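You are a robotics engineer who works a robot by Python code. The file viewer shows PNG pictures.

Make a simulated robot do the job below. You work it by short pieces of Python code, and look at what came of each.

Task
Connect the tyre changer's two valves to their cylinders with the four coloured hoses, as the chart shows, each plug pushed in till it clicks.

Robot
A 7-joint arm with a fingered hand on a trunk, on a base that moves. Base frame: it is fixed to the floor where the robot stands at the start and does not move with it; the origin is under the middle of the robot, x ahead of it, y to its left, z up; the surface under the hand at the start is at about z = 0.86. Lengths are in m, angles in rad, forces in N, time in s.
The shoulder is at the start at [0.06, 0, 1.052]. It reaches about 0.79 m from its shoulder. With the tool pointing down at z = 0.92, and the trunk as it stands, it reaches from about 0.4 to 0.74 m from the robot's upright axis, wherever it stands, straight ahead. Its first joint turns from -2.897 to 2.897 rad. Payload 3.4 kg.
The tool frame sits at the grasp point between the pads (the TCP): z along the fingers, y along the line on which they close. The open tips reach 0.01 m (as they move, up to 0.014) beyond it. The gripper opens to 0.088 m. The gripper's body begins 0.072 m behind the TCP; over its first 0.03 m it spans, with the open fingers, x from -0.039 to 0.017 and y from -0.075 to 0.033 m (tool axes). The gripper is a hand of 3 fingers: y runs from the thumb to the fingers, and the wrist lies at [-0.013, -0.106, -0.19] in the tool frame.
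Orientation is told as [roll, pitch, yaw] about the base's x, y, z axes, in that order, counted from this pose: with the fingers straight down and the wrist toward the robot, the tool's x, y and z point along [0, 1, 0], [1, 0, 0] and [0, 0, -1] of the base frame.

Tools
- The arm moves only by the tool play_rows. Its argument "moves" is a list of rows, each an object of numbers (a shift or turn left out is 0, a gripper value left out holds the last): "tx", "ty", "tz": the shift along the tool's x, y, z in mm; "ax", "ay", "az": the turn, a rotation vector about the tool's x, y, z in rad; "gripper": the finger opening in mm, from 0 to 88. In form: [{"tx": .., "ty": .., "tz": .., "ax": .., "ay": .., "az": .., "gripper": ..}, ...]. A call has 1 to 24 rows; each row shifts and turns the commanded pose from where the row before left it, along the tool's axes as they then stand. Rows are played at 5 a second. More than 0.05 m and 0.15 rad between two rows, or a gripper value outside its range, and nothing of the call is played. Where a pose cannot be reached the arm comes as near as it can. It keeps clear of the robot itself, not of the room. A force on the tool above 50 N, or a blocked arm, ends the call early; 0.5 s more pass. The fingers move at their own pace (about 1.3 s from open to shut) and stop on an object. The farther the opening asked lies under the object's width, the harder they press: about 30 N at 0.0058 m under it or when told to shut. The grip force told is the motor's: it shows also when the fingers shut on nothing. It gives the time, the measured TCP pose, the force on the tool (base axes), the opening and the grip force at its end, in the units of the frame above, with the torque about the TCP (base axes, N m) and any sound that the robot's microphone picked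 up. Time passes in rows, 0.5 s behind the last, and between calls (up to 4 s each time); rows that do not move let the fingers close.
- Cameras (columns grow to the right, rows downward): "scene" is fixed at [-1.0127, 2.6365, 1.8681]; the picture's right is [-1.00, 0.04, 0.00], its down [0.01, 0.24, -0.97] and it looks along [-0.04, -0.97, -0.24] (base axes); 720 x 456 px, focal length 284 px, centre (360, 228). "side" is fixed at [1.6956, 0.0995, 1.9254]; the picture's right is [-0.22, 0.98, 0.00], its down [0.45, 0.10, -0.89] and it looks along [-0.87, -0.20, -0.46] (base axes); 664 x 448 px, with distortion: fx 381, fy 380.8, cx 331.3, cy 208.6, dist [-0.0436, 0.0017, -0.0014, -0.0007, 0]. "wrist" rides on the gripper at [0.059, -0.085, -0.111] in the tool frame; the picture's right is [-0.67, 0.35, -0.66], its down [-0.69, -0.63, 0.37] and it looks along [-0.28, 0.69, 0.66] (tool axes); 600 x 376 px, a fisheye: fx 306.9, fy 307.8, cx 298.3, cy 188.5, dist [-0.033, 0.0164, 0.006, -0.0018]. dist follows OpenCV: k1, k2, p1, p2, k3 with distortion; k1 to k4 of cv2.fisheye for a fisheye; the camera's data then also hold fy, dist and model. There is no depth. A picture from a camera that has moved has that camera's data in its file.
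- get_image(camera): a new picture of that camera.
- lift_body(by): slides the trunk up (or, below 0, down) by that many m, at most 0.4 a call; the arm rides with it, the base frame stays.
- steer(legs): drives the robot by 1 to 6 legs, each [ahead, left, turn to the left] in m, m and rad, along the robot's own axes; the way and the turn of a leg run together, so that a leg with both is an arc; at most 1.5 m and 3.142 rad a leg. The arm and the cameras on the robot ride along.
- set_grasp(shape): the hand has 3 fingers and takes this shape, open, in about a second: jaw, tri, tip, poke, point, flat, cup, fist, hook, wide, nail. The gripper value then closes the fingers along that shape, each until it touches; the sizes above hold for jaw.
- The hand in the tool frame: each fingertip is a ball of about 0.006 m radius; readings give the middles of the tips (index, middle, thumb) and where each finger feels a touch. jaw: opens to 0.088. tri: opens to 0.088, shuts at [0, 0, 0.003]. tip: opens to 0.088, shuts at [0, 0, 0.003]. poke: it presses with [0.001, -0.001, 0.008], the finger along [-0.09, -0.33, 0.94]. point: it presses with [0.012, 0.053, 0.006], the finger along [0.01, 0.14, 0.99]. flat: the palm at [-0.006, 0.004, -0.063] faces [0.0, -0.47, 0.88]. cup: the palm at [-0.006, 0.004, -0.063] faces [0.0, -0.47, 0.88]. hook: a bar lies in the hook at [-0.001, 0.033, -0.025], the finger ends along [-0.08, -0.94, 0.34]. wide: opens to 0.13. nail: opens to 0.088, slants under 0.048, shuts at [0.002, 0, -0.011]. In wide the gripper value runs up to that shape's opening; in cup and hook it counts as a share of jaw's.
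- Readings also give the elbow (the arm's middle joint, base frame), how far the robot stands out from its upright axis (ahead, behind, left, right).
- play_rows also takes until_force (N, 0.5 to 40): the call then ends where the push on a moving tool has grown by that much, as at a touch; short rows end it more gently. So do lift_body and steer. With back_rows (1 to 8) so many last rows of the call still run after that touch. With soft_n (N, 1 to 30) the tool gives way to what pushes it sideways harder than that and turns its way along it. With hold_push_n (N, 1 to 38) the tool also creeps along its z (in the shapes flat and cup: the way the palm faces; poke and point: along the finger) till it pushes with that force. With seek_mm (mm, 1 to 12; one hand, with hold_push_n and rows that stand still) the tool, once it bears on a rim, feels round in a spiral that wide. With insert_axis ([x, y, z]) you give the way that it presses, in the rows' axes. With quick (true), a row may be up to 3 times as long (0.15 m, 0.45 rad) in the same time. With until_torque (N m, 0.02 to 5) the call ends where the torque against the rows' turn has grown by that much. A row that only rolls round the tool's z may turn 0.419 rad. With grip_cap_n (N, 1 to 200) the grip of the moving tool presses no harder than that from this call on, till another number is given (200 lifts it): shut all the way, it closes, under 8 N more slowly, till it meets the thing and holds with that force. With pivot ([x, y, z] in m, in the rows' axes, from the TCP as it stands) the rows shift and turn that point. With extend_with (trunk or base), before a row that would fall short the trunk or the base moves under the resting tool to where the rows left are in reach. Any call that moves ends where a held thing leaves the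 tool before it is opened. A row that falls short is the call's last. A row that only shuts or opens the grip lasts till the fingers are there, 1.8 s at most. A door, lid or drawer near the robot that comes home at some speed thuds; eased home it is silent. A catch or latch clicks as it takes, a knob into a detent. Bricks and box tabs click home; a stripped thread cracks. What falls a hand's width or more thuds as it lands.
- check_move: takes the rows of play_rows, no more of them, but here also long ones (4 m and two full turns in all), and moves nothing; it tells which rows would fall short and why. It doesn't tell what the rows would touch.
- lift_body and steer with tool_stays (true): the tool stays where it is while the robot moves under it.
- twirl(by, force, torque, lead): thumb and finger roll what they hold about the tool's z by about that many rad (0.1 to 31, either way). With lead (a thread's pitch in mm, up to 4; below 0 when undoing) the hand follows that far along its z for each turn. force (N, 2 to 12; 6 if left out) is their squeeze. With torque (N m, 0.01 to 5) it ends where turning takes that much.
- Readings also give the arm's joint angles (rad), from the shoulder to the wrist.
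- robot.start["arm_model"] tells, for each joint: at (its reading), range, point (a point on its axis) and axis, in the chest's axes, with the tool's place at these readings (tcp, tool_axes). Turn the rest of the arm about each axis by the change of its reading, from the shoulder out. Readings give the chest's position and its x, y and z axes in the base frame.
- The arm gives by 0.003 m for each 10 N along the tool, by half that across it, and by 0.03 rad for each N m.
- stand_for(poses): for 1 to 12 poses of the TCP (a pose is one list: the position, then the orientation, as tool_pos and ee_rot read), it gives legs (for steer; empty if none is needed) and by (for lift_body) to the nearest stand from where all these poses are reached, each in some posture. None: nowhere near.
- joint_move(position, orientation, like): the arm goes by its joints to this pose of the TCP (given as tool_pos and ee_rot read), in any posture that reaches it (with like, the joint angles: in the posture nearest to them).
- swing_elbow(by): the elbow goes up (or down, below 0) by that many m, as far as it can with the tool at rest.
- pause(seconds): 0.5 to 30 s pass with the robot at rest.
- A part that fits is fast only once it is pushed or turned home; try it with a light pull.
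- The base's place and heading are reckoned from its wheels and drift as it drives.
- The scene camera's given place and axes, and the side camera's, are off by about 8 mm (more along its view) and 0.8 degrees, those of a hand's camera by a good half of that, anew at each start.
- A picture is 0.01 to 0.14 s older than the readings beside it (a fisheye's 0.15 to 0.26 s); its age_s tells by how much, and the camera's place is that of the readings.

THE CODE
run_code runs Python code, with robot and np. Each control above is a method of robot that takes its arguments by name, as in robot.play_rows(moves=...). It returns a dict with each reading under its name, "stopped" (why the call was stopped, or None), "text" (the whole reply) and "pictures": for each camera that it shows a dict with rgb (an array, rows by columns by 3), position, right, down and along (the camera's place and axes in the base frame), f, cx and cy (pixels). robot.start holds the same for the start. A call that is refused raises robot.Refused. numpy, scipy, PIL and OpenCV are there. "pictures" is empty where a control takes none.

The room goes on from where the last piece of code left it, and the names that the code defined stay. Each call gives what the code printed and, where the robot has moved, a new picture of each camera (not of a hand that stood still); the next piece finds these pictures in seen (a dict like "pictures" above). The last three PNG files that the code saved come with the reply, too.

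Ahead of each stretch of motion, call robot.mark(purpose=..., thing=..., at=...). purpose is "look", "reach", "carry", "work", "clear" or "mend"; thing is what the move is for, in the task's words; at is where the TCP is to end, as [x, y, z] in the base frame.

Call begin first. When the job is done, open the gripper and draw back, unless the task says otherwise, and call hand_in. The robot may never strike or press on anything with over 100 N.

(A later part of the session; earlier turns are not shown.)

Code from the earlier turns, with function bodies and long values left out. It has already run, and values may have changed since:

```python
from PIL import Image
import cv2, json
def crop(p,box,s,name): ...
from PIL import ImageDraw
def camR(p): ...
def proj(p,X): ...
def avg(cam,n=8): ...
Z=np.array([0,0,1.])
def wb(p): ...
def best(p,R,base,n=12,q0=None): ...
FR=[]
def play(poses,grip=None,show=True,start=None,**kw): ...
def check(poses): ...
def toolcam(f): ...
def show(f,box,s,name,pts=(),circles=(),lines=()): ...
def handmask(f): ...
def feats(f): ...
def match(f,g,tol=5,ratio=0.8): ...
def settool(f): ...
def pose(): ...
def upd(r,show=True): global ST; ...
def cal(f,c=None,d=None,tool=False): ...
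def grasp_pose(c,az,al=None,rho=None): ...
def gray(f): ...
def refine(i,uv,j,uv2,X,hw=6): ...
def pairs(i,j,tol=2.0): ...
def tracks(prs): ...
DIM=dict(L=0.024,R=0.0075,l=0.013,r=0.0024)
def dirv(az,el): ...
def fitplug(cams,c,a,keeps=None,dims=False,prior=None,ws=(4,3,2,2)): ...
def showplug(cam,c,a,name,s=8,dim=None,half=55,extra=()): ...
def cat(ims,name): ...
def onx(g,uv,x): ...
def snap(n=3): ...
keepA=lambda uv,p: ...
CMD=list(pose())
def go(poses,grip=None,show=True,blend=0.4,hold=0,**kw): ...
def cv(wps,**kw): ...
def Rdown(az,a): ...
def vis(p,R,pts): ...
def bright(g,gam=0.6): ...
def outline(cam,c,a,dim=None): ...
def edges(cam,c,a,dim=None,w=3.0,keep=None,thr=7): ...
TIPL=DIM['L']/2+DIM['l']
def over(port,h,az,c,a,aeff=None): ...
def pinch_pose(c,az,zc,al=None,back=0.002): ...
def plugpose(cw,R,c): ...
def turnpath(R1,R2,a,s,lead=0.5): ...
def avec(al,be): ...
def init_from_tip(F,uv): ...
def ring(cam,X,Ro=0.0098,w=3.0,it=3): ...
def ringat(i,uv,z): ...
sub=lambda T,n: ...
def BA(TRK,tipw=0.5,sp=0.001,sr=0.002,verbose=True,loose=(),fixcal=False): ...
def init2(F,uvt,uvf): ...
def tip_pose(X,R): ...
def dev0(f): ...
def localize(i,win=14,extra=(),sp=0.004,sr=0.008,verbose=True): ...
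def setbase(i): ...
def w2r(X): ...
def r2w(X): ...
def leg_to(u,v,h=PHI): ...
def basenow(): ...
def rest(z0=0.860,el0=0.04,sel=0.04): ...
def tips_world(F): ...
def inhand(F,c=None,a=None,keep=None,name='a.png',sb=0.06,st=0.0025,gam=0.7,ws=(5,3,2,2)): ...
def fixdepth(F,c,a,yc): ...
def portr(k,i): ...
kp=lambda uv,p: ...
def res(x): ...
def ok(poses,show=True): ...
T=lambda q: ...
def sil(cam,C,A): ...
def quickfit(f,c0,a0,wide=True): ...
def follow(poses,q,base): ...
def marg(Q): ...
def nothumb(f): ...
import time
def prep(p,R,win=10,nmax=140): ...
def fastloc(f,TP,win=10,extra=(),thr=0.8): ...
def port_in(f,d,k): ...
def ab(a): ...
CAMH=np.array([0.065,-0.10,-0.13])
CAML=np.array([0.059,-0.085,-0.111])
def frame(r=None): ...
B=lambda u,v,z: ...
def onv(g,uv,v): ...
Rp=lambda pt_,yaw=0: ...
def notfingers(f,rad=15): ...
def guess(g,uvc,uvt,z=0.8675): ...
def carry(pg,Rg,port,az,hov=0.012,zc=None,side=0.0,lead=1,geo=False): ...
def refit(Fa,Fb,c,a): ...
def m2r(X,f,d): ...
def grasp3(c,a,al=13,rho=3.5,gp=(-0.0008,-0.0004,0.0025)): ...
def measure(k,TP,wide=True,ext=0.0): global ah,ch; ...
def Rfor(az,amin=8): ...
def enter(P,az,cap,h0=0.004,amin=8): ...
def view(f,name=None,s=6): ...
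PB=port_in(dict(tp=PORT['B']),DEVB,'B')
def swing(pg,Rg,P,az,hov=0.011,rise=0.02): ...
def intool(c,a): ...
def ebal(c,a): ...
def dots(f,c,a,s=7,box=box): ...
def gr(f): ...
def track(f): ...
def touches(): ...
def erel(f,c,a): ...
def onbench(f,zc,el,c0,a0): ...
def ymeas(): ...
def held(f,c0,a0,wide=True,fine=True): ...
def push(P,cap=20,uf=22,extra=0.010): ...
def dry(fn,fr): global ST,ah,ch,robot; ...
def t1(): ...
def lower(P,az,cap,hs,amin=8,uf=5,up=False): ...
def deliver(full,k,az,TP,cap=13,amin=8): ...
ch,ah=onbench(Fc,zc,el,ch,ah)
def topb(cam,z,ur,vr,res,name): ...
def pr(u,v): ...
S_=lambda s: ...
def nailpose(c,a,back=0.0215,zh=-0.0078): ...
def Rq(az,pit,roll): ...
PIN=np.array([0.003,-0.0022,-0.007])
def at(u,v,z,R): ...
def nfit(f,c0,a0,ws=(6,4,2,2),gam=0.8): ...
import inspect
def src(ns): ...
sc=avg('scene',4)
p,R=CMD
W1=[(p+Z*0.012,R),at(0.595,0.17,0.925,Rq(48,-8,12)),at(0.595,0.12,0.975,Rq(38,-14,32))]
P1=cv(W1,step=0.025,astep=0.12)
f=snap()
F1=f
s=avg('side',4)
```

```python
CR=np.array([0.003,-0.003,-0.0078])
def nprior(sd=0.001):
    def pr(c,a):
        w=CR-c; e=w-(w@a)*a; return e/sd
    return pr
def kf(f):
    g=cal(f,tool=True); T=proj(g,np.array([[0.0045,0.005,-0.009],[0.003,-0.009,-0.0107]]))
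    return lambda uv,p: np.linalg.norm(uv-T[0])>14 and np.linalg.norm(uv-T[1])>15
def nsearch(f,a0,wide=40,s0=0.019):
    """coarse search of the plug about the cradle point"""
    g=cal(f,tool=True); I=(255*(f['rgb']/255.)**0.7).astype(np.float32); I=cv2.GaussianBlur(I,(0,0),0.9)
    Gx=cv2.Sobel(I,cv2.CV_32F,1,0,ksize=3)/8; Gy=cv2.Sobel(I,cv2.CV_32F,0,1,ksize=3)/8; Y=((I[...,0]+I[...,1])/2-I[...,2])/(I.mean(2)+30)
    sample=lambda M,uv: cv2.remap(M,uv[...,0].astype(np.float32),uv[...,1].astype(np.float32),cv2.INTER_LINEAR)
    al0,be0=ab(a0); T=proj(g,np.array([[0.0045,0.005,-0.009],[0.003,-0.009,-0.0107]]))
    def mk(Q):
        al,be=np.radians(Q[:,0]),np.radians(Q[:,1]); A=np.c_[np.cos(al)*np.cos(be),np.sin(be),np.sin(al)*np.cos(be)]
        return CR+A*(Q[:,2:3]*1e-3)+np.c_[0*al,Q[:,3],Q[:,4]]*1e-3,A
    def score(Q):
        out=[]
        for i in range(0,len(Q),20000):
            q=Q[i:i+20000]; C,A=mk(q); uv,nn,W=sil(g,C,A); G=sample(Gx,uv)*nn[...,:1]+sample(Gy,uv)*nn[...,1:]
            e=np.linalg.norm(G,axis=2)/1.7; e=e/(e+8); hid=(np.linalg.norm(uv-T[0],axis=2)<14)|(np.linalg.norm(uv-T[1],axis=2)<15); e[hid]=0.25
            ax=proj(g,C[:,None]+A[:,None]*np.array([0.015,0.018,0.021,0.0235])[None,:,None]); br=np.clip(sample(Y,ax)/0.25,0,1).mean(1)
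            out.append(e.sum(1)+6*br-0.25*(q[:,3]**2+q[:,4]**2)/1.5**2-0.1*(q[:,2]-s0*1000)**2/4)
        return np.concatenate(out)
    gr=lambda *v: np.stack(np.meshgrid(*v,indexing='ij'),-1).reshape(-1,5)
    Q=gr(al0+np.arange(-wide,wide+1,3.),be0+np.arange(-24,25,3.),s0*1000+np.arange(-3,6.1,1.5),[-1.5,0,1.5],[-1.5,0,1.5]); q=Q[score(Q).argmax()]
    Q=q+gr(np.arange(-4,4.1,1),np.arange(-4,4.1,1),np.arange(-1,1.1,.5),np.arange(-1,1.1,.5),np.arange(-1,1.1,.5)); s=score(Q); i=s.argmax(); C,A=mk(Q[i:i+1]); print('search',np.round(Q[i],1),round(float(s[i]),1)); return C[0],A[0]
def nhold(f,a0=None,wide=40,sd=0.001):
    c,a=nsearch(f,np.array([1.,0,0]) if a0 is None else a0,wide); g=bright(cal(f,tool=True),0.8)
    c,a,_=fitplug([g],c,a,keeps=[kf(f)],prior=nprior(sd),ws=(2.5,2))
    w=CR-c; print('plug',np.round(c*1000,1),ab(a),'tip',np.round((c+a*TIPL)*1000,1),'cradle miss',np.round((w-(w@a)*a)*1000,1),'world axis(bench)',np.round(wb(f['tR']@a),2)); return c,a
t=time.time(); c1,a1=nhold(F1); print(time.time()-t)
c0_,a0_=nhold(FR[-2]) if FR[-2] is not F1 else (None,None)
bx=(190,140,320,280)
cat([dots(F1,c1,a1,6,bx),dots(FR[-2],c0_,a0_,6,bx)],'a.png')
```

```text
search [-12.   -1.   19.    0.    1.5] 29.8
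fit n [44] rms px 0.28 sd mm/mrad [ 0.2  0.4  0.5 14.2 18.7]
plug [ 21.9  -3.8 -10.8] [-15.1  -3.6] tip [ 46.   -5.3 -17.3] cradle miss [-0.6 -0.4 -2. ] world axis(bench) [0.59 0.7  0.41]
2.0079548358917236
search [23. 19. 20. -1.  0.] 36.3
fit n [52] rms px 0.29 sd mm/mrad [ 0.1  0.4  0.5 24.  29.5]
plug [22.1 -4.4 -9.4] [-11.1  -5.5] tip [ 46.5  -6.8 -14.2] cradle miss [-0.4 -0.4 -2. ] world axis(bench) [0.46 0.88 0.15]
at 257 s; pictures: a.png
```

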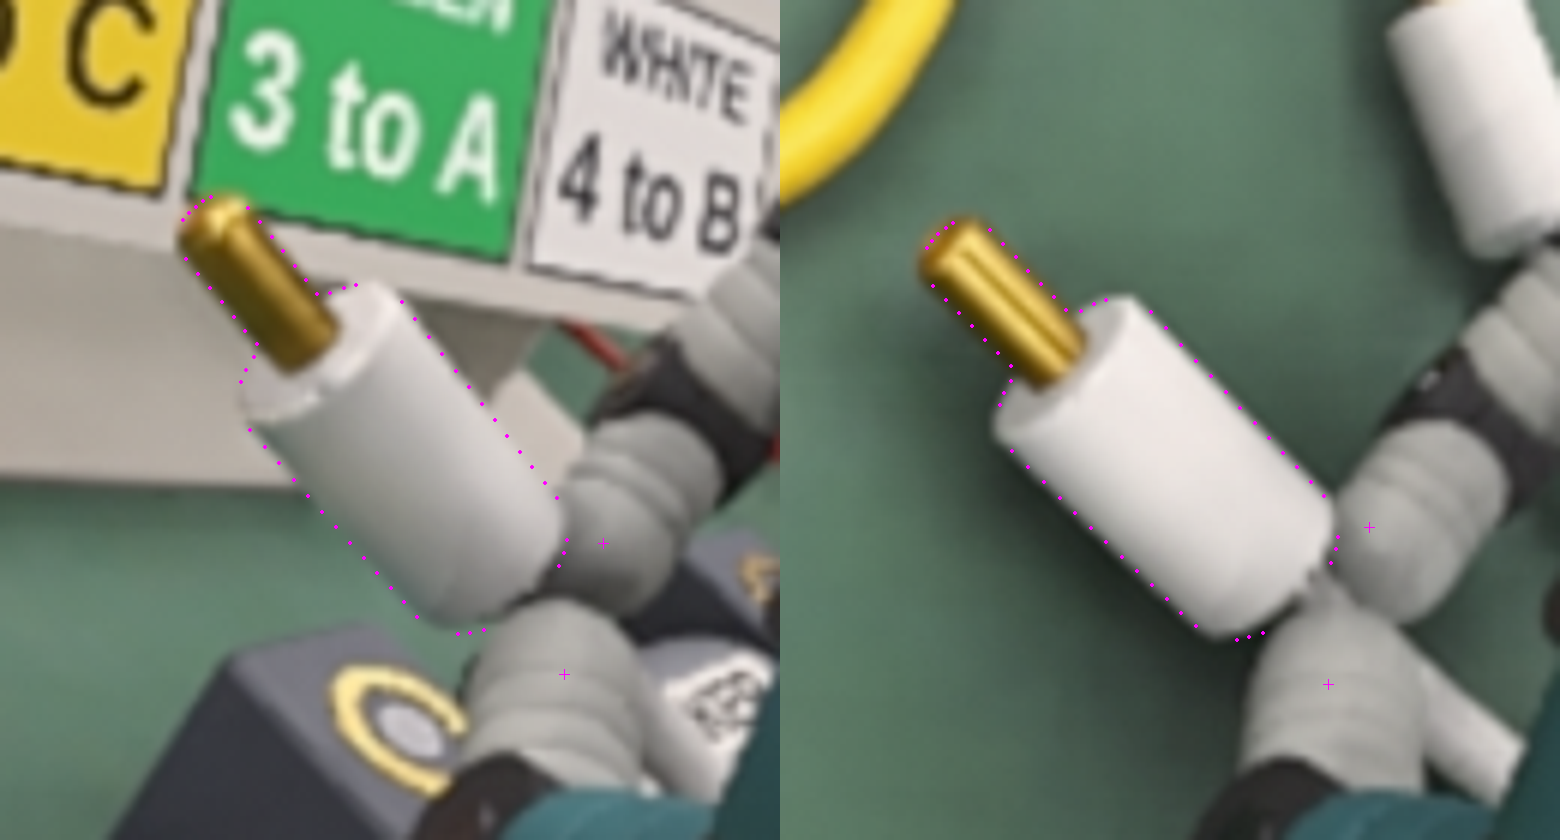

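```python
print(len(FR),DIM)
n=len(FR); idx=list(range(n-16,n))
im=Image.new('RGB',(4*450,4*282))
for k,i in enumerate(idx):
    t=Image.fromarray(FR[i]['rgb']).resize((450,282)); ImageDraw.Draw(t).text((5,5),'%d t=%s'%(i,FR[i]['st']['time_s']),fill=(255,255,0)); im.paste(t,((k%4)*450,(k//4)*282))
im.save('a.png')
g=cal(F1,tool=True); crop(F1,(210,162,295,252),12,'b.png')
```

```text
88 {'L': np.float64(0.024030994325397056), 'R': np.float64(0.007031537759652774), 'l': 0.013, 'r': 0.00275}
at 257 s; pictures: a.png, b.png
```

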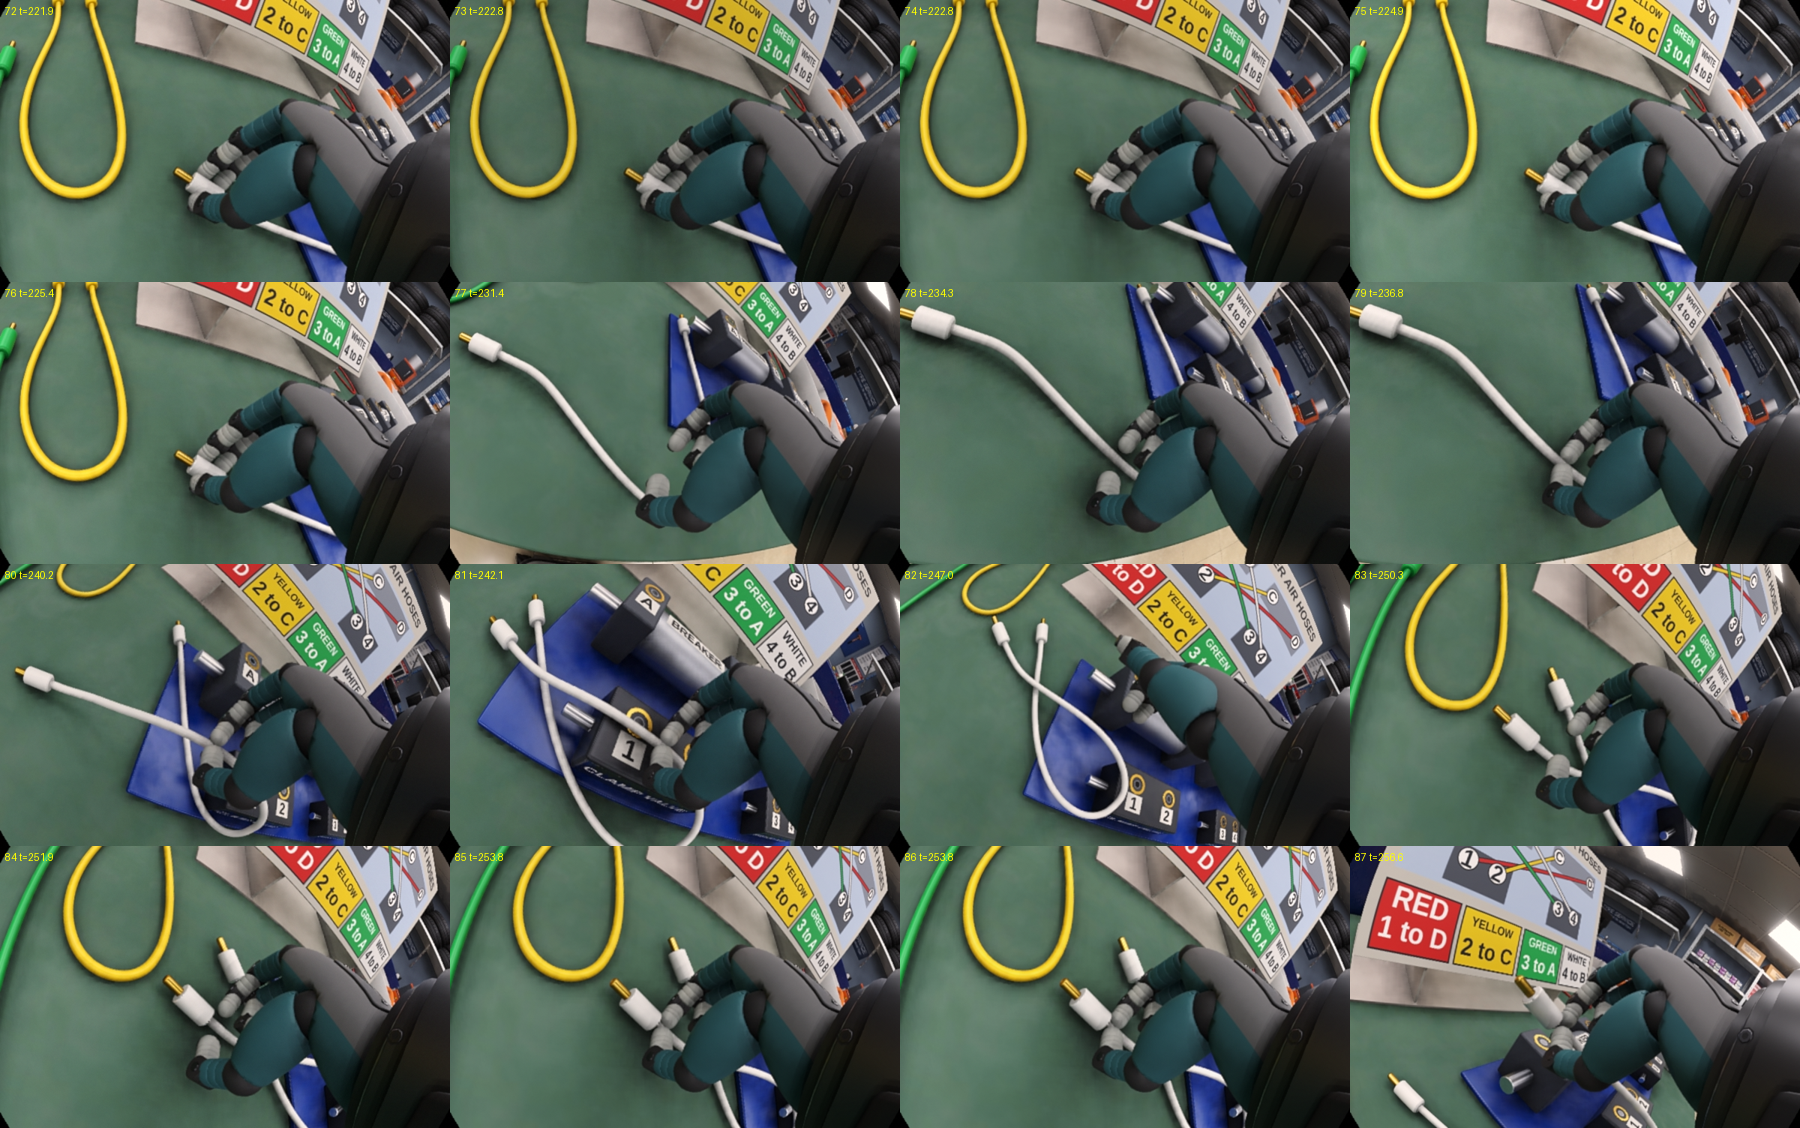

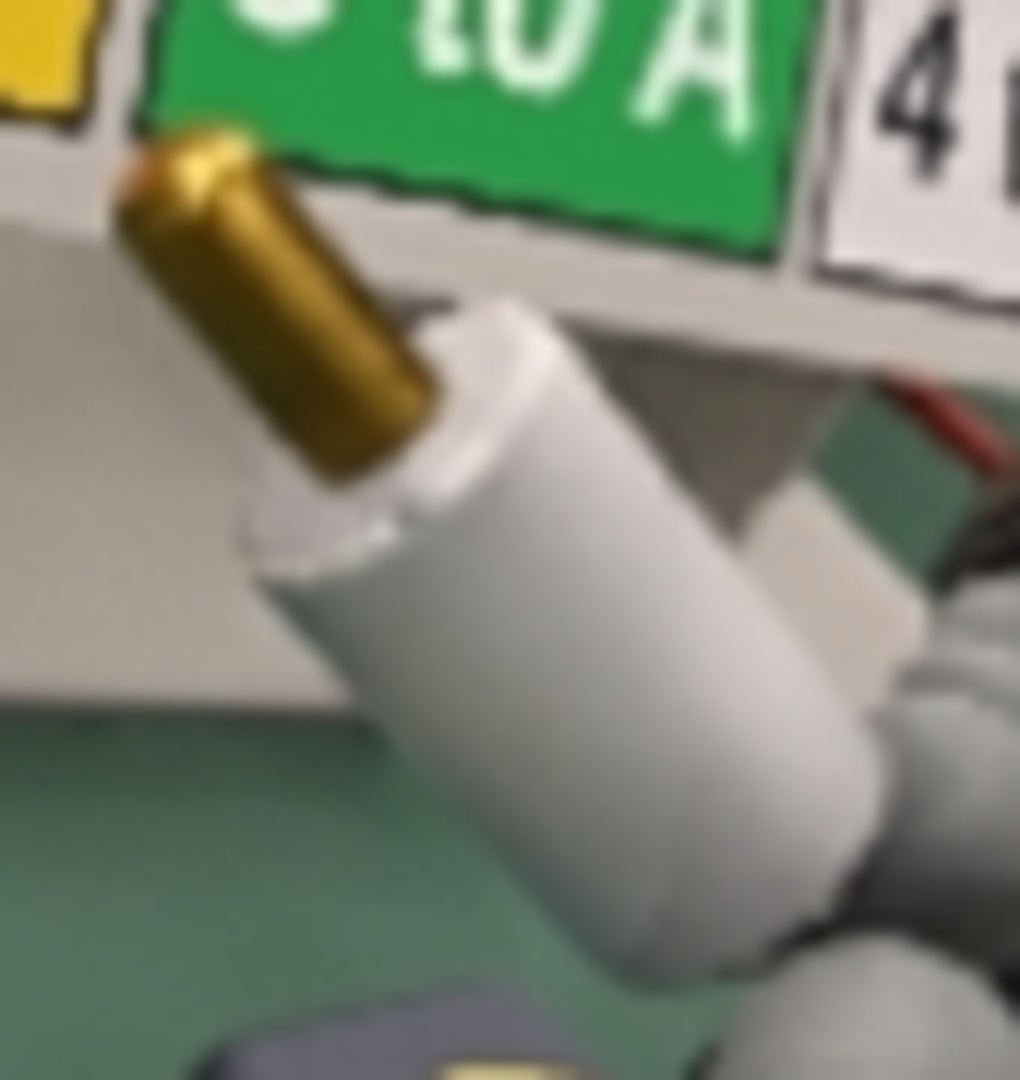

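```python
from scipy.ndimage import distance_transform_edt, binary_dilation
SH=dict(R=0.007,L=0.024,cf=0.0007,lc=0.003,rc=0.0045,r=0.00275,l=0.013,ct=0.0012,dt=0.001)
def profile(s):
    h=s['L']/2
    return [(-h,0.0),(-h,s['rc']),(-h+s['lc'],s['R']),(h-s['cf'],s['R']),(h,s['R']-s['cf']),(h,s['r']),(h+s['l']-s['ct'],s['r']),(h+s['l'],s['r']-s['dt']),(h+s['l'],0.)]
NK=[1,5,11,7,2,9,5,1]
def rays_of(g,uv):
    x=(uv[...,0]-g['cx'])/g['f']; y=(uv[...,1]-g['cy'])/g['fy']; td=np.hypot(x,y); th=td.copy(); k=g['dist']
    for i in range(12): th=td/(1+k[0]*th**2+k[1]*th**4+k[2]*th**6+k[3]*th**8)
    s=np.sin(th)/np.maximum(td,1e-9); return np.stack([x*s,y*s,np.cos(th)],-1)@camR(g)
def cast(o,D,c,a,s):
    w=o-c; wa=w@a; wp=w-wa*a; e1=wp/np.linalg.norm(wp); e2=np.cross(a,e1); d0=np.linalg.norm(wp)
    dz=D@a; dx=D@e1; dy=D@e2; best=np.full(len(D),9.); part=np.full(len(D),-1); P=profile(s)
    for k in range(len(P)-1):
        (t0,r0),(t1,r1)=P[k],P[k+1]
        if abs(t1-t0)<1e-9:
            t=(t0-wa)/np.where(np.abs(dz)<1e-9,1e-9,dz); rr=(d0+t*dx)**2+(t*dy)**2; m=(rr>=min(r0,r1)**2)&(rr<=max(r0,r1)**2)&(t>0)&(t<best); best[m]=t[m]; part[m]=k
        else:
            q=(r1-r0)/(t1-t0); rb=r0+q*(wa-t0); A=dx*dx+dy*dy-q*q*dz*dz; Bq=d0*dx-rb*q*dz; C=d0*d0-rb*rb; ds=Bq*Bq-A*C; sq=np.sqrt(np.maximum(ds,0))
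            for sg in ((-1,) if q==0 else (-1,1)):
                t=(-Bq+sg*sq)/A; z=wa+t*dz; m=(ds>0)&(z>=t0)&(z<=t1)&(t>0)&(t<best); best[m]=t[m]; part[m]=k
    return part,np.arctan2(best*dy,d0+best*dx),wa+best*dz
class PV:
    """one picture of a plug, prepared for fitting a rendered model"""
    def __init__(s,g,c,a,hide=(),ss=4,gam=1.0,sig=0.75,sh=None):
        s.g=g; s.ss=ss; s.sig=sig; sh=sh or SH
        uv=proj(g,np.array([c+a*t+np.array(o)*0.008 for t in(-.012,.026) for o in np.r_[np.eye(3),-np.eye(3)]]))
        x0,y0=np.maximum(np.floor(uv.min(0)).astype(int)-7,0); x1,y1=np.minimum(np.ceil(uv.max(0)).astype(int)+8,[600,376]); s.box=(x0,y0,x1,y1)
        s.I=(g['rgb'][y0:y1,x0:x1]/255.)**gam*255; s.H,s.W=s.I.shape[:2]
        yy,xx=np.mgrid[:s.H*ss,:s.W*ss]; rs=np.random.RandomState(1); D=rays_of(g,np.stack([(xx+rs.rand(*xx.shape))/ss-.5+x0,(yy+rs.rand(*xx.shape))/ss-.5+y0],-1))
        part=cast(g['position'],D.reshape(-1,3),c,a,sh)[0].reshape(s.H,ss,s.W,ss); cov=(part>=0).mean((1,3))>0.5
        dist=distance_transform_edt(~cov); out=dist>2.6; _,ix=distance_transform_edt(~out,return_indices=True); s.bg=s.I[ix[0],ix[1]]
        s.bg=np.where(out[...,None],s.I,cv2.GaussianBlur(s.bg,(0,0),0.8))
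        s.m=dist<=2.3; yy,xx=np.mgrid[y0:y1,x0:x1]
        for uv,r in hide: s.m&=np.hypot(xx-uv[0],yy-uv[1])>r
        s.sel=np.kron(dist<=5,np.ones((ss,ss)))>0; s.D=D[s.sel]; iy,ix=np.nonzero(s.sel); s.pix=(iy//ss)*s.W+ix//ss; s.w=np.ones(s.m.sum())
    def basis(s,c,a,sh):
        part,ph,z=cast(s.g['position'],s.D,c,a,sh); m=part>=0; part,ph,z,pix=part[m],ph[m],z[m],s.pix[m]
        off=np.r_[0,np.cumsum(NK)]; nk=np.array(NK)[part]; x=(np.sin(np.clip(ph,-1.57,1.57))*.5+np.clip(ph,-1.57,1.57)/3.14)/2+.5; x=np.clip(x,0,1)*(nk-1); i=np.minimum(x.astype(int),np.maximum(nk-2,0)); fr=x-i
        nb=off[-1]+4; N=s.H*s.W; col=off[part]+i
        M=np.bincount(pix*nb+col,1-fr,N*nb)+np.bincount(pix*nb+np.minimum(col+1,nb-1),fr,N*nb)
        b=part==2; M+=np.bincount(pix[b]*nb+nb-4,z[b]/.01,N*nb)+np.bincount(pix[b]*nb+nb-3,z[b]/.01*np.sin(ph[b]),N*nb)+np.bincount(pix[b]*nb+nb-2,(z[b]/.01)**2,N*nb)
        b=part==5; M+=np.bincount(pix[b]*nb+nb-1,(z[b]-.018)/.005,N*nb)
        M=(M/s.ss**2).reshape(s.H,s.W,nb).astype(np.float32); cov=M[...,:off[-1]].sum(2)
        return cv2.GaussianBlur(M,(0,0),s.sig),cv2.GaussianBlur(cov,(0,0),s.sig)
    def res(s,c,a,sh,coef=None,full=False):
        M,cov=s.basis(c,a,sh); A=M[s.m].astype(float); y=(s.I-s.bg*(1-cov[...,None]))[s.m]
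        Aw=A*s.w[:,None]; nb=A.shape[1]; off=np.r_[0,np.cumsum(NK)]; Lr=np.zeros((nb,nb))
        for k in range(len(NK)):
            for j in range(off[k],off[k+1]-1): Lr[j,j]+=1;Lr[j+1,j+1]+=1;Lr[j,j+1]-=1;Lr[j+1,j]-=1
        for i,j in ((off[0],off[1]+2),(off[3]+3,off[2]+5),(off[4],off[3]+3),(off[6]+2,off[5]+4),(off[7],off[6]+2)): Lr[i,i]+=.1;Lr[j,j]+=.1;Lr[i,j]-=.1;Lr[j,i]-=.1
        co=np.linalg.solve(Aw.T@A+0.25*Lr+1e-4*np.eye(nb),Aw.T@y); e=y-A@co
        if full: return e,M@co+s.bg*(1-cov[...,None])
        return e
def rfit(views,c,a,free=(),sh=None,prior=None,it=6,sc=9.):
    sh=dict(sh or SH); c=np.array(c,float); a=np.array(a,float)
    for k in range(it):
        b1=np.cross(a,[.01,.02,1.]) if abs(a[2])<.9 else np.cross(a,[0,1.,0]); b1/=np.linalg.norm(b1); b2=np.cross(a,b1)
        los=c-views[0].g['position']; los/=np.linalg.norm(los); n1=np.cross(los,a); n1/=np.linalg.norm(n1); n2=np.cross(los,n1); b1=n1; b2=np.cross(a,n1)
        def un(x):
            aa=a+x[3]*b1+x[4]*b2; return c+x[0]*n1+x[1]*n2+x[2]*los,aa/np.linalg.norm(aa),{**sh,**{q:sh[q]+x[5+i] for i,q in enumerate(free)}}
        hs=np.r_[1e-4,1e-4,8e-4,.007,.02,[1e-4]*len(free)]; n=len(hs)
        for v in views:
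            e=v.res(c,a,sh); v.w=1/(1+(e*e).mean(1)/sc**2)
        F=lambda x: np.concatenate([(v.res(*un(x))*np.sqrt(v.w)[:,None]).ravel() for v in views])/25.
        r0=F(np.zeros(n)); J=np.stack([(F(np.eye(n)[i]*hs[i])-F(-np.eye(n)[i]*hs[i]))/2 for i in range(n)],1); H=J.T@J; gq=J.T@r0
        if prior:
            p0=prior(c,a); Jp=np.stack([prior(*un(np.eye(n)[i]*hs[i])[:2])-p0 for i in range(n)],1); H=H+Jp.T@Jp; gq=gq+Jp.T@p0
        dx=-np.linalg.solve(H+0.02*np.eye(n),gq); dx*=min(1,5/np.abs(dx).max()); c,a,sh=un(dx*hs*1.2)
        if np.abs(dx).max()<0.08: break
    return c,a,sh,np.sqrt(np.diag(np.linalg.inv(H+0.02*np.eye(n))))*hs,np.sqrt((r0**2).mean())*25
def vis(v,c,a,sh=None,s=7):
    e,M=v.res(c,a,sh or SH,full=True); E=np.full(v.I.shape,128.); E[v.m]=128+3*e
    return [Image.fromarray(np.clip(x,0,255).astype(np.uint8)).resize((v.W*s,v.H*s),Image.BICUBIC) for x in (v.I,M,E)]
gs=[cal(FR[i]) for i in (83,84)]
c,a=FR[85]['tp']+FR[85]['tR']@np.array([.0221,-.0032,-.0078]),FR[85]['tR']@avec(0.3,2.5)
c,a=guess(gs[1],(255,213),(223,178)); c,a,_=fitplug(gs,c,a,prior=rest(),ws=(6,4,2,2)); print(c,a)
t=time.time(); vs=[PV(g,c,a) for g in gs[::-1]]; c,a,sh,sd,rms=rfit(vs,c,a); print(time.time()-t,c,a,np.round(sd*1000,2),rms)
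cat(vis(vs[0],c,a),'a.png'); cat(vis(vs[1],c,a),'b.png')
```

```text
fit n [57, 57] rms px 0.4 sd mm/mrad [ 0.1  0.2  0.2  9.2 13.3]
[0.63444634 0.06452887 0.8679169 ] [0.65761095 0.74202837 0.13016043]
4.419687986373901 [0.63392663 0.06491436 0.86866435] [0.70210972 0.71078951 0.04266409] [0.02 0.02 0.18 1.33 4.57] 3.9106596735015255
at 257 s; pictures: none, as the robot has not moved
```

```python
import os
print(os.getcwd(), [(x,os.path.getmtime(x)) for x in ('a.png','b.png')])
cat(vis(vs[0],c,a),'a1.png'); cat(vis(vs[1],c,a),'b1.png')
```

```text
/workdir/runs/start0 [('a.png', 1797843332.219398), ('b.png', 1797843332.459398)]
at 257 s; pictures: none, as the robot has not moved
```

```python
def vis(v,c,a,sh=None,s=None):
    e,M=v.res(c,a,sh or SH,full=True); E=np.full(v.I.shape,128.); E[v.m]=128+3*e
    ys,xs=np.nonzero(v.m); sl=(slice(max(ys.min()-3,0),ys.max()+4),slice(max(xs.min()-3,0),xs.max()+4)); h,w=E[sl].shape[:2]; s=s or min(8,620//w)
    return [Image.fromarray(np.clip(x[sl],0,255).astype(np.uint8)).resize((w*s,h*s),Image.BICUBIC) for x in (v.I,M,E)]
cat(vis(vs[0],c,a),'a.png'); cat(vis(vs[1],c,a),'b.png')
```

```text
at 257 s; pictures: a.png, b.png
```

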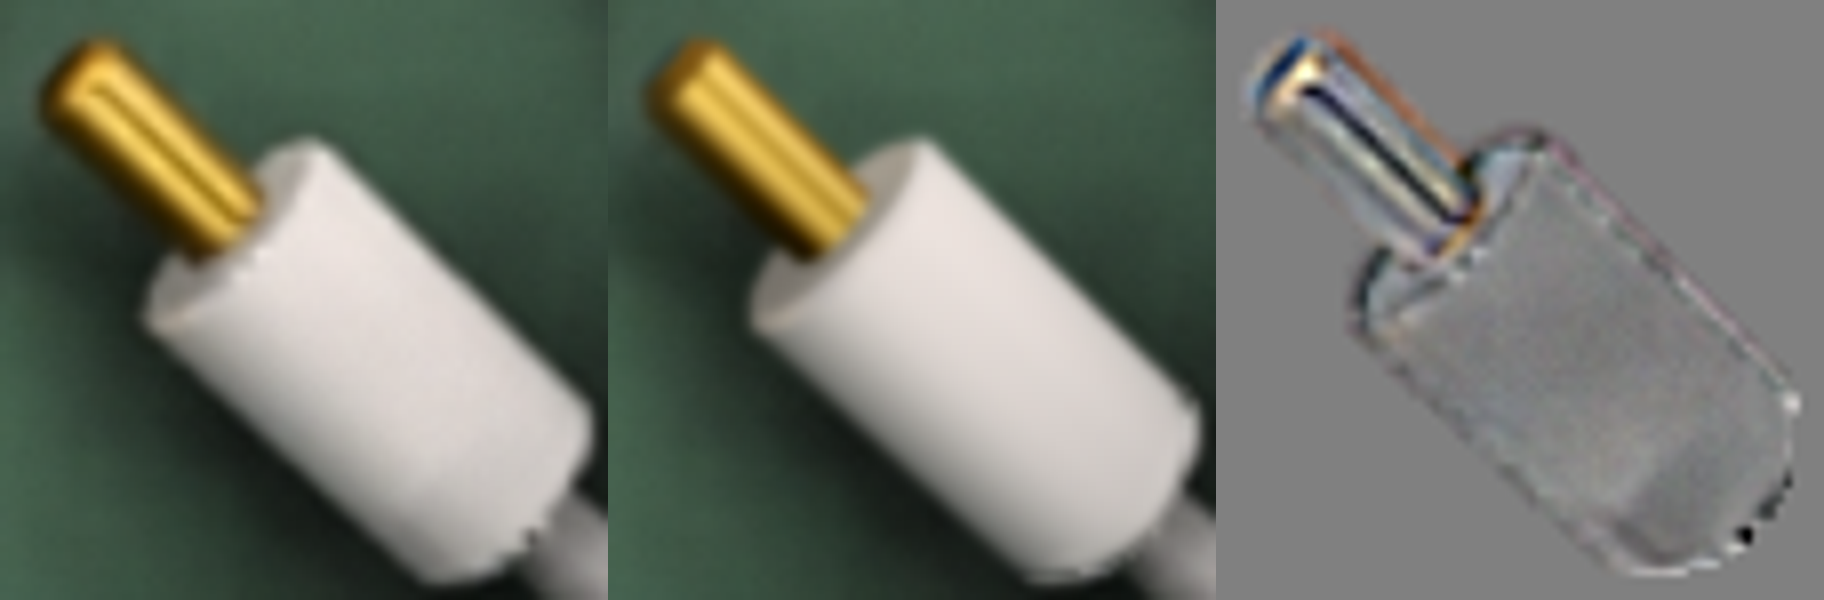

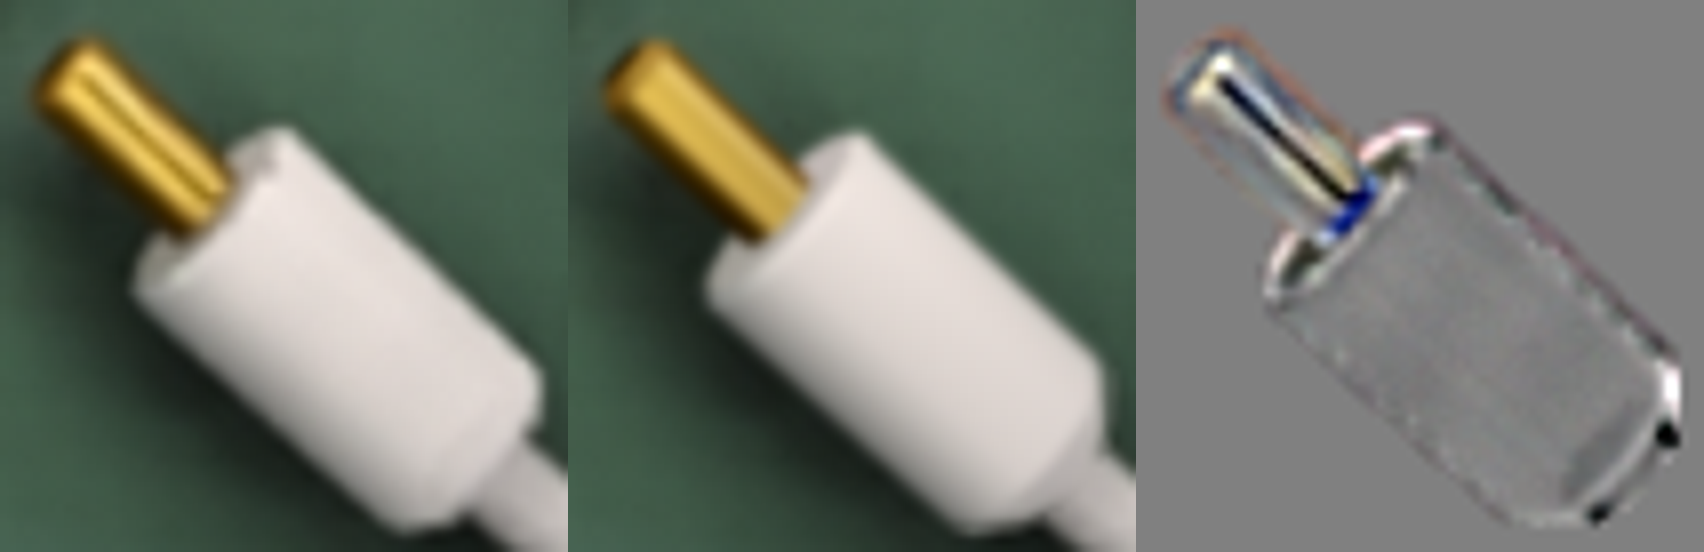

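```python
SH.update(lc=0.004,rc=0.0057,cf=0.0008); NK[5]=13; NK[6]=7
def thumbhide(f):
    g=cal(f,tool=True); T=proj(g,np.array([[0.0045,0.005,-0.009],[0.003,-0.009,-0.0107]])); return [(T[0],15.5),(T[1],18)]
def rear(g,c,a): return [(proj(g,c-a*0.0155),0.0052*307/np.linalg.norm(c-g['position']))]
init={}
for i in (83,84): init[i]=(cal(FR[i]),c,a,[])
for i,uv in ((78,((45,52),(3,41))),(79,((42,53),(2,41))),(77,((49,88),(14,74))),(80,((52,153),(21,143)))):
    g=cal(FR[i]); cc,aa=guess(g,*uv); cc,aa,_=fitplug([g],cc,aa,prior=rest() if i!=80 else None,ws=(6,4,2,2)); init[i]=(g,cc,aa,[])
init[86]=(cal(FR[86]),FR[86]['tp']+FR[86]['tR']@c0_,FR[86]['tR']@a0_,thumbhide(FR[86]))
init[87]=(cal(FR[87]),FR[87]['tp']+FR[87]['tR']@c1,FR[87]['tR']@a1,thumbhide(FR[87]))
free=('L','cf','lc','rc','r','l','ct','dt'); RES={}
for i,(g,cc,aa,hid) in init.items():
    if i==80: continue
    for k in range(2):
        v=PV(g,cc,aa,hide=hid+rear(g,cc,aa),sig=0.65); cc,aa,sh,sd,rms=rfit([v],cc,aa,free=free if k else (),it=8)
    RES[i]=(v,cc,aa,sh); print(i,np.round(cc*1000,1),np.round(aa,3),{k:round(sh[k]*1000,2) for k in free},round(rms,2))
cat(vis(*RES[84]),'a.png'); cat(vis(*RES[79]),'b.png'); cat(vis(*RES[87]),'c.png')
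```

```text
fit n [49] rms px 0.33 sd mm/mrad [ 0.4  0.1  0.4 22.7 25. ]
fit n [48] rms px 0.29 sd mm/mrad [ 0.4  0.1  0.4 24.2 27. ]
fit n [57] rms px 0.31 sd mm/mrad [ 0.3  0.1  0.3  9.5 12.6]
fit n [56] rms px 0.19 sd mm/mrad [ 0.4  0.2  0.9  9.4 17.7]
83 [635.   64.2 866.7] [0.694 0.717 0.057] {'L': np.float64(23.65), 'cf': np.float64(0.76), 'lc': np.float64(1.22), 'rc': np.float64(6.22), 'r': np.float64(2.9), 'l': np.float64(12.83), 'ct': np.float64(0.55), 'dt': np.float64(0.93)} 3.04
84 [633.8  64.4 868.4] [0.712 0.702 0.027] {'L': np.float64(24.21), 'cf': np.float64(0.62), 'lc': np.float64(1.92), 'rc': np.float64(5.5), 'r': np.float64(2.91), 'l': np.float64(12.67), 'ct': np.float64(0.67), 'dt': np.float64(0.97)} 3.23
78 [523.4 163.5 867.7] [ 0.28  0.96 -0.  ] {'L': np.float64(24.17), 'cf': np.float64(0.49), 'lc': np.float64(1.5), 'rc': np.float64(5.22), 'r': np.float64(2.94), 'l': np.float64(13.18), 'ct': np.float64(1.6), 'dt': np.float64(0.6)} 2.79
79 [523.6 165.5 868.4] [ 0.329  0.944 -0.017] {'L': np.float64(23.9), 'cf': np.float64(0.64), 'lc': np.float64(1.29), 'rc': np.float64(5.0), 'r': np.float64(2.95), 'l': np.float64(12.94), 'ct': np.float64(1.26), 'dt': np.float64(1.0)} 2.92
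77 [522.3 163.3 866.5] [ 0.297  0.955 -0.016] {'L': np.float64(23.94), 'cf': np.float64(0.3), 'lc': np.float64(1.18), 'rc': np.float64(5.16), 'r': np.float64(3.02), 'l': np.float64(13.48), 'ct': np.float64(1.55), 'dt': np.float64(0.71)} 3.1
86 [631.7  66.6 867.9] [0.716 0.696 0.056] {'L': np.float64(24.13), 'cf': np.float64(0.5), 'lc': np.float64(3.86), 'rc': np.float64(5.93), 'r': np.float64(2.96), 'l': np.float64(13.07), 'ct': np.float64(0.92), 'dt': np.float64(1.05)} 3.3
87 [620.1 -24.8 982.9] [0.78  0.483 0.399] {'L': np.float64(24.34), 'cf': np.float64(0.81), 'lc': np.float64(4.09), 'rc': np.float64(6.06), 'r': np.float64(2.94), 'l': np.float64(12.66), 'ct': np.float64(1.31), 'dt': np.float64(1.01)} 3.88
at 257 s; pictures: a.png, b.png, c.png
```

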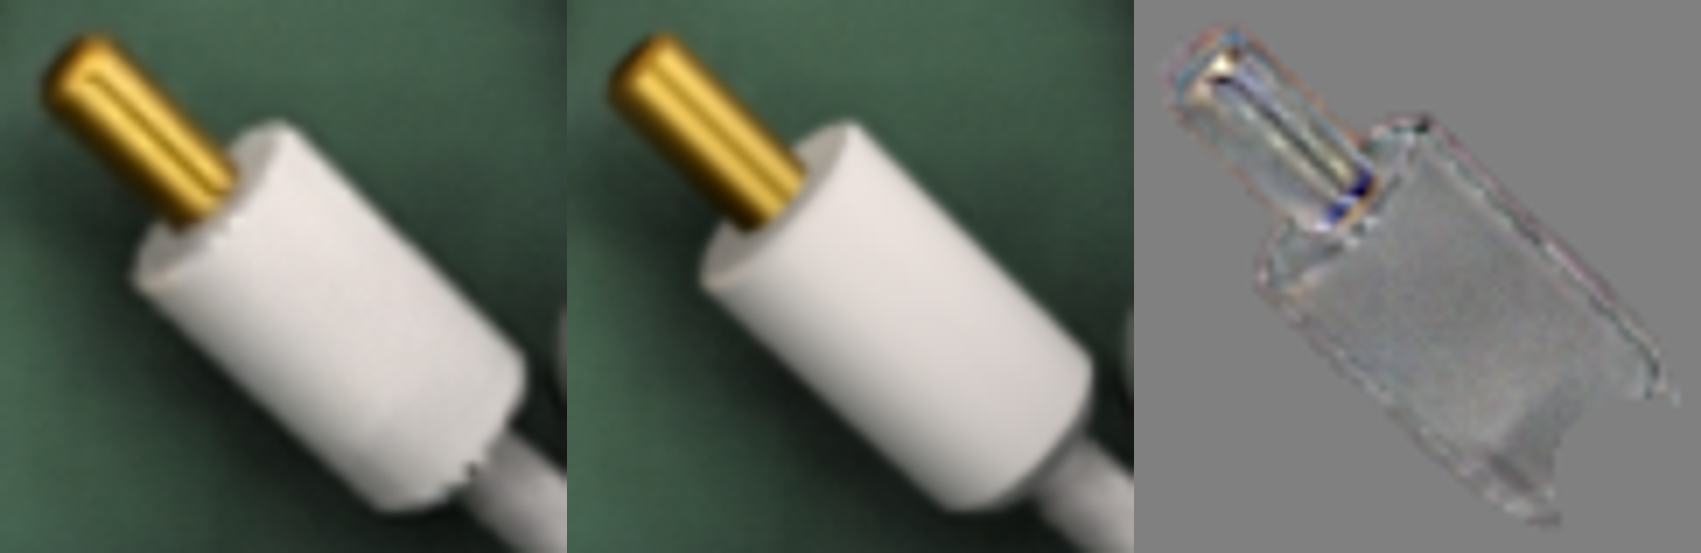

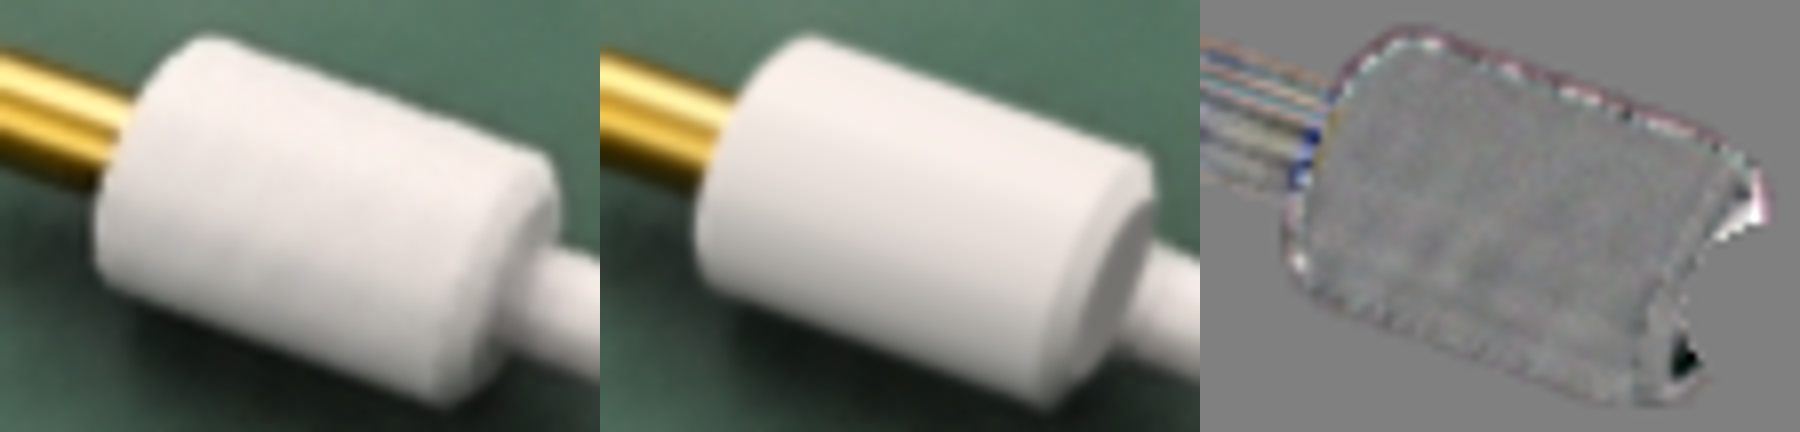

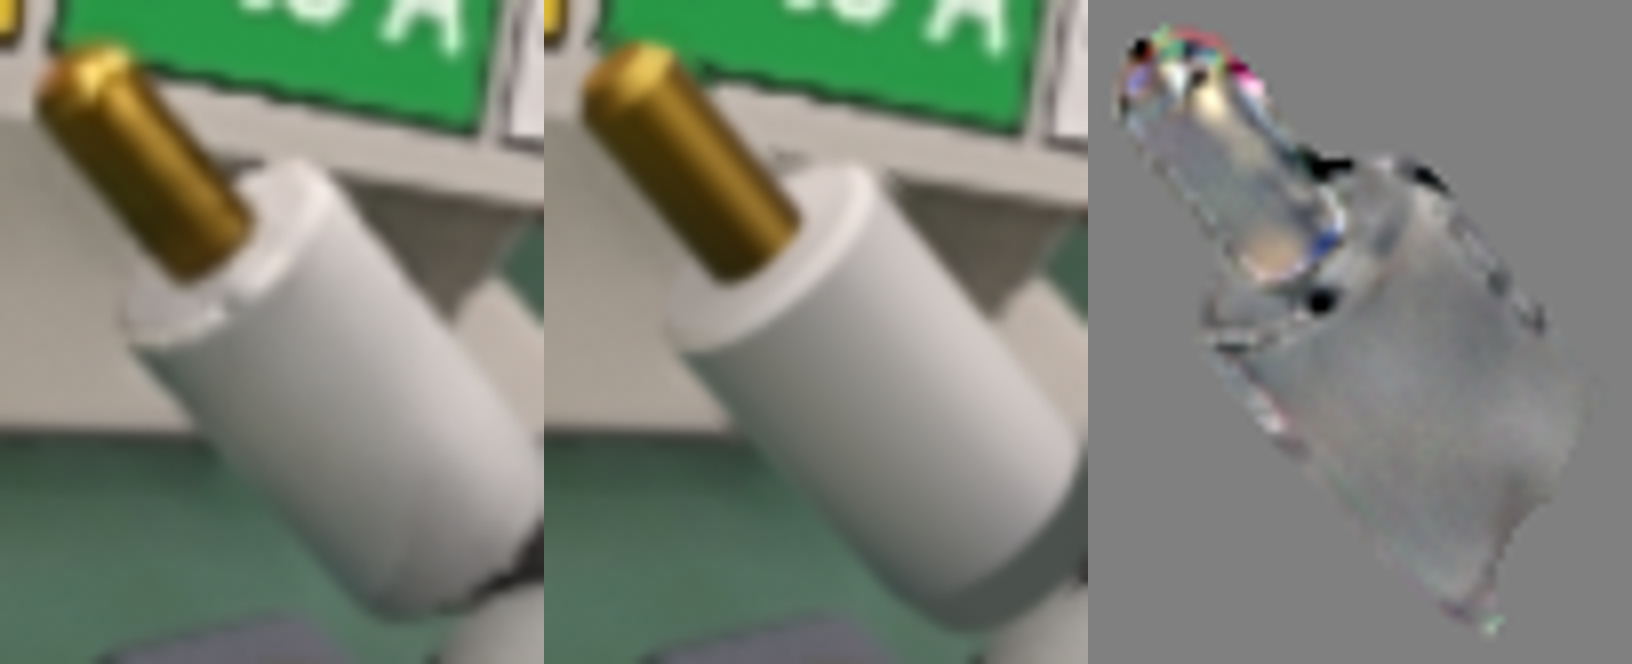

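```python
SH.update(L=0.024,cf=0.0006,lc=0.0014,rc=0.0054,r=0.00295,l=0.01295,ct=0.0011,dt=0.001)
def profile(s):
    h=s['L']/2
    return [(-h,0.0),(-h,s['rc']),(-h+s['lc'],s['R']),(h-s['cf'],s['R']),(h,s['R']-s['cf']),(h,s['r']),(h+s['l']-s['ct'],s['r']),(h+s['l'],s['r']-s['dt']),(h+s['l'],0.)]
def rear(g,c,a): 
    k=307/np.linalg.norm(c-g['position']); return [(proj(g,c-a*t),0.0046*k) for t in (0.0125,0.016)]
for i,(v,cc,aa,sh) in list(RES.items()):
    g=v.g; hid=init[i][3]
    for k in range(2):
        v=PV(g,cc,aa,hide=hid+rear(g,cc,aa),sig=0.65); cc,aa,sh,sd,rms=rfit([v],cc,aa,it=8)
    RES[i]=(v,cc,aa,sh); f=FR[i]; print(i,np.round(cc*1000,1),np.round(aa,3),'tip',np.round((cc+aa*.025)*1000,1),round(rms,2),np.round(sd*1000,1),'tool',np.round(f['tR'].T@(cc-f['tp'])*1000,1),ab(f['tR'].T@aa))
cat(vis(*RES[86]),'a.png'); cat(vis(*RES[87]),'c.png')
```

```text
83 [634.7  64.2 866.9] [0.698 0.714 0.05 ] tip [652.2  82.  868.2] 3.17 [0.  0.  0.3 1.7 6.3] tool [25.  -2.8 11.8] [-4.9 -2.3]
84 [634.2  63.8 867.6] [0.709 0.705 0.032] tip [651.9  81.4 868.4] 3.37 [0.  0.  0.2 1.4 5.7] tool [21.8 -0.3 -8.9] [-4.2 -2.6]
78 [523.1 163.5 868. ] [0.276 0.961 0.005] tip [530.  187.6 868.2] 2.86 [0.  0.  0.3 1.4 9.7] tool [140.2 -23.9 -10.6] [  0.  -32.5]
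79 [523.8 165.5 868.2] [ 0.329  0.944 -0.018] tip [532.  189.1 867.7] 2.86 [0.  0.  0.3 1.5 8.7] tool [142.3 -24.7 -10.2] [  1.5 -29.2]
77 [522.2 163.4 866.7] [0.283 0.959 0.006] tip [529.3 187.4 866.9] 3.18 [ 0.   0.   0.5  2.  10.2] tool [149.5 -14.1  28.8] [ -0.4 -24.1]
86 [631.8  66.6 867.9] [0.714 0.697 0.059] tip [649.7  84.  869.4] 3.32 [0.  0.  0.3 1.6 5.7] tool [22.1 -4.3 -9.3] [-5.8 -2. ]
87 [620.7 -26.1 982.4] [0.764 0.5   0.407] tip [639.8 -13.6 992.6] 3.98 [0.  0.1 0.3 2.4 9.4] tool [ 21.9  -3.5 -10.5] [-13.7  -2.3]
at 257 s; pictures: a.png, c.png
```

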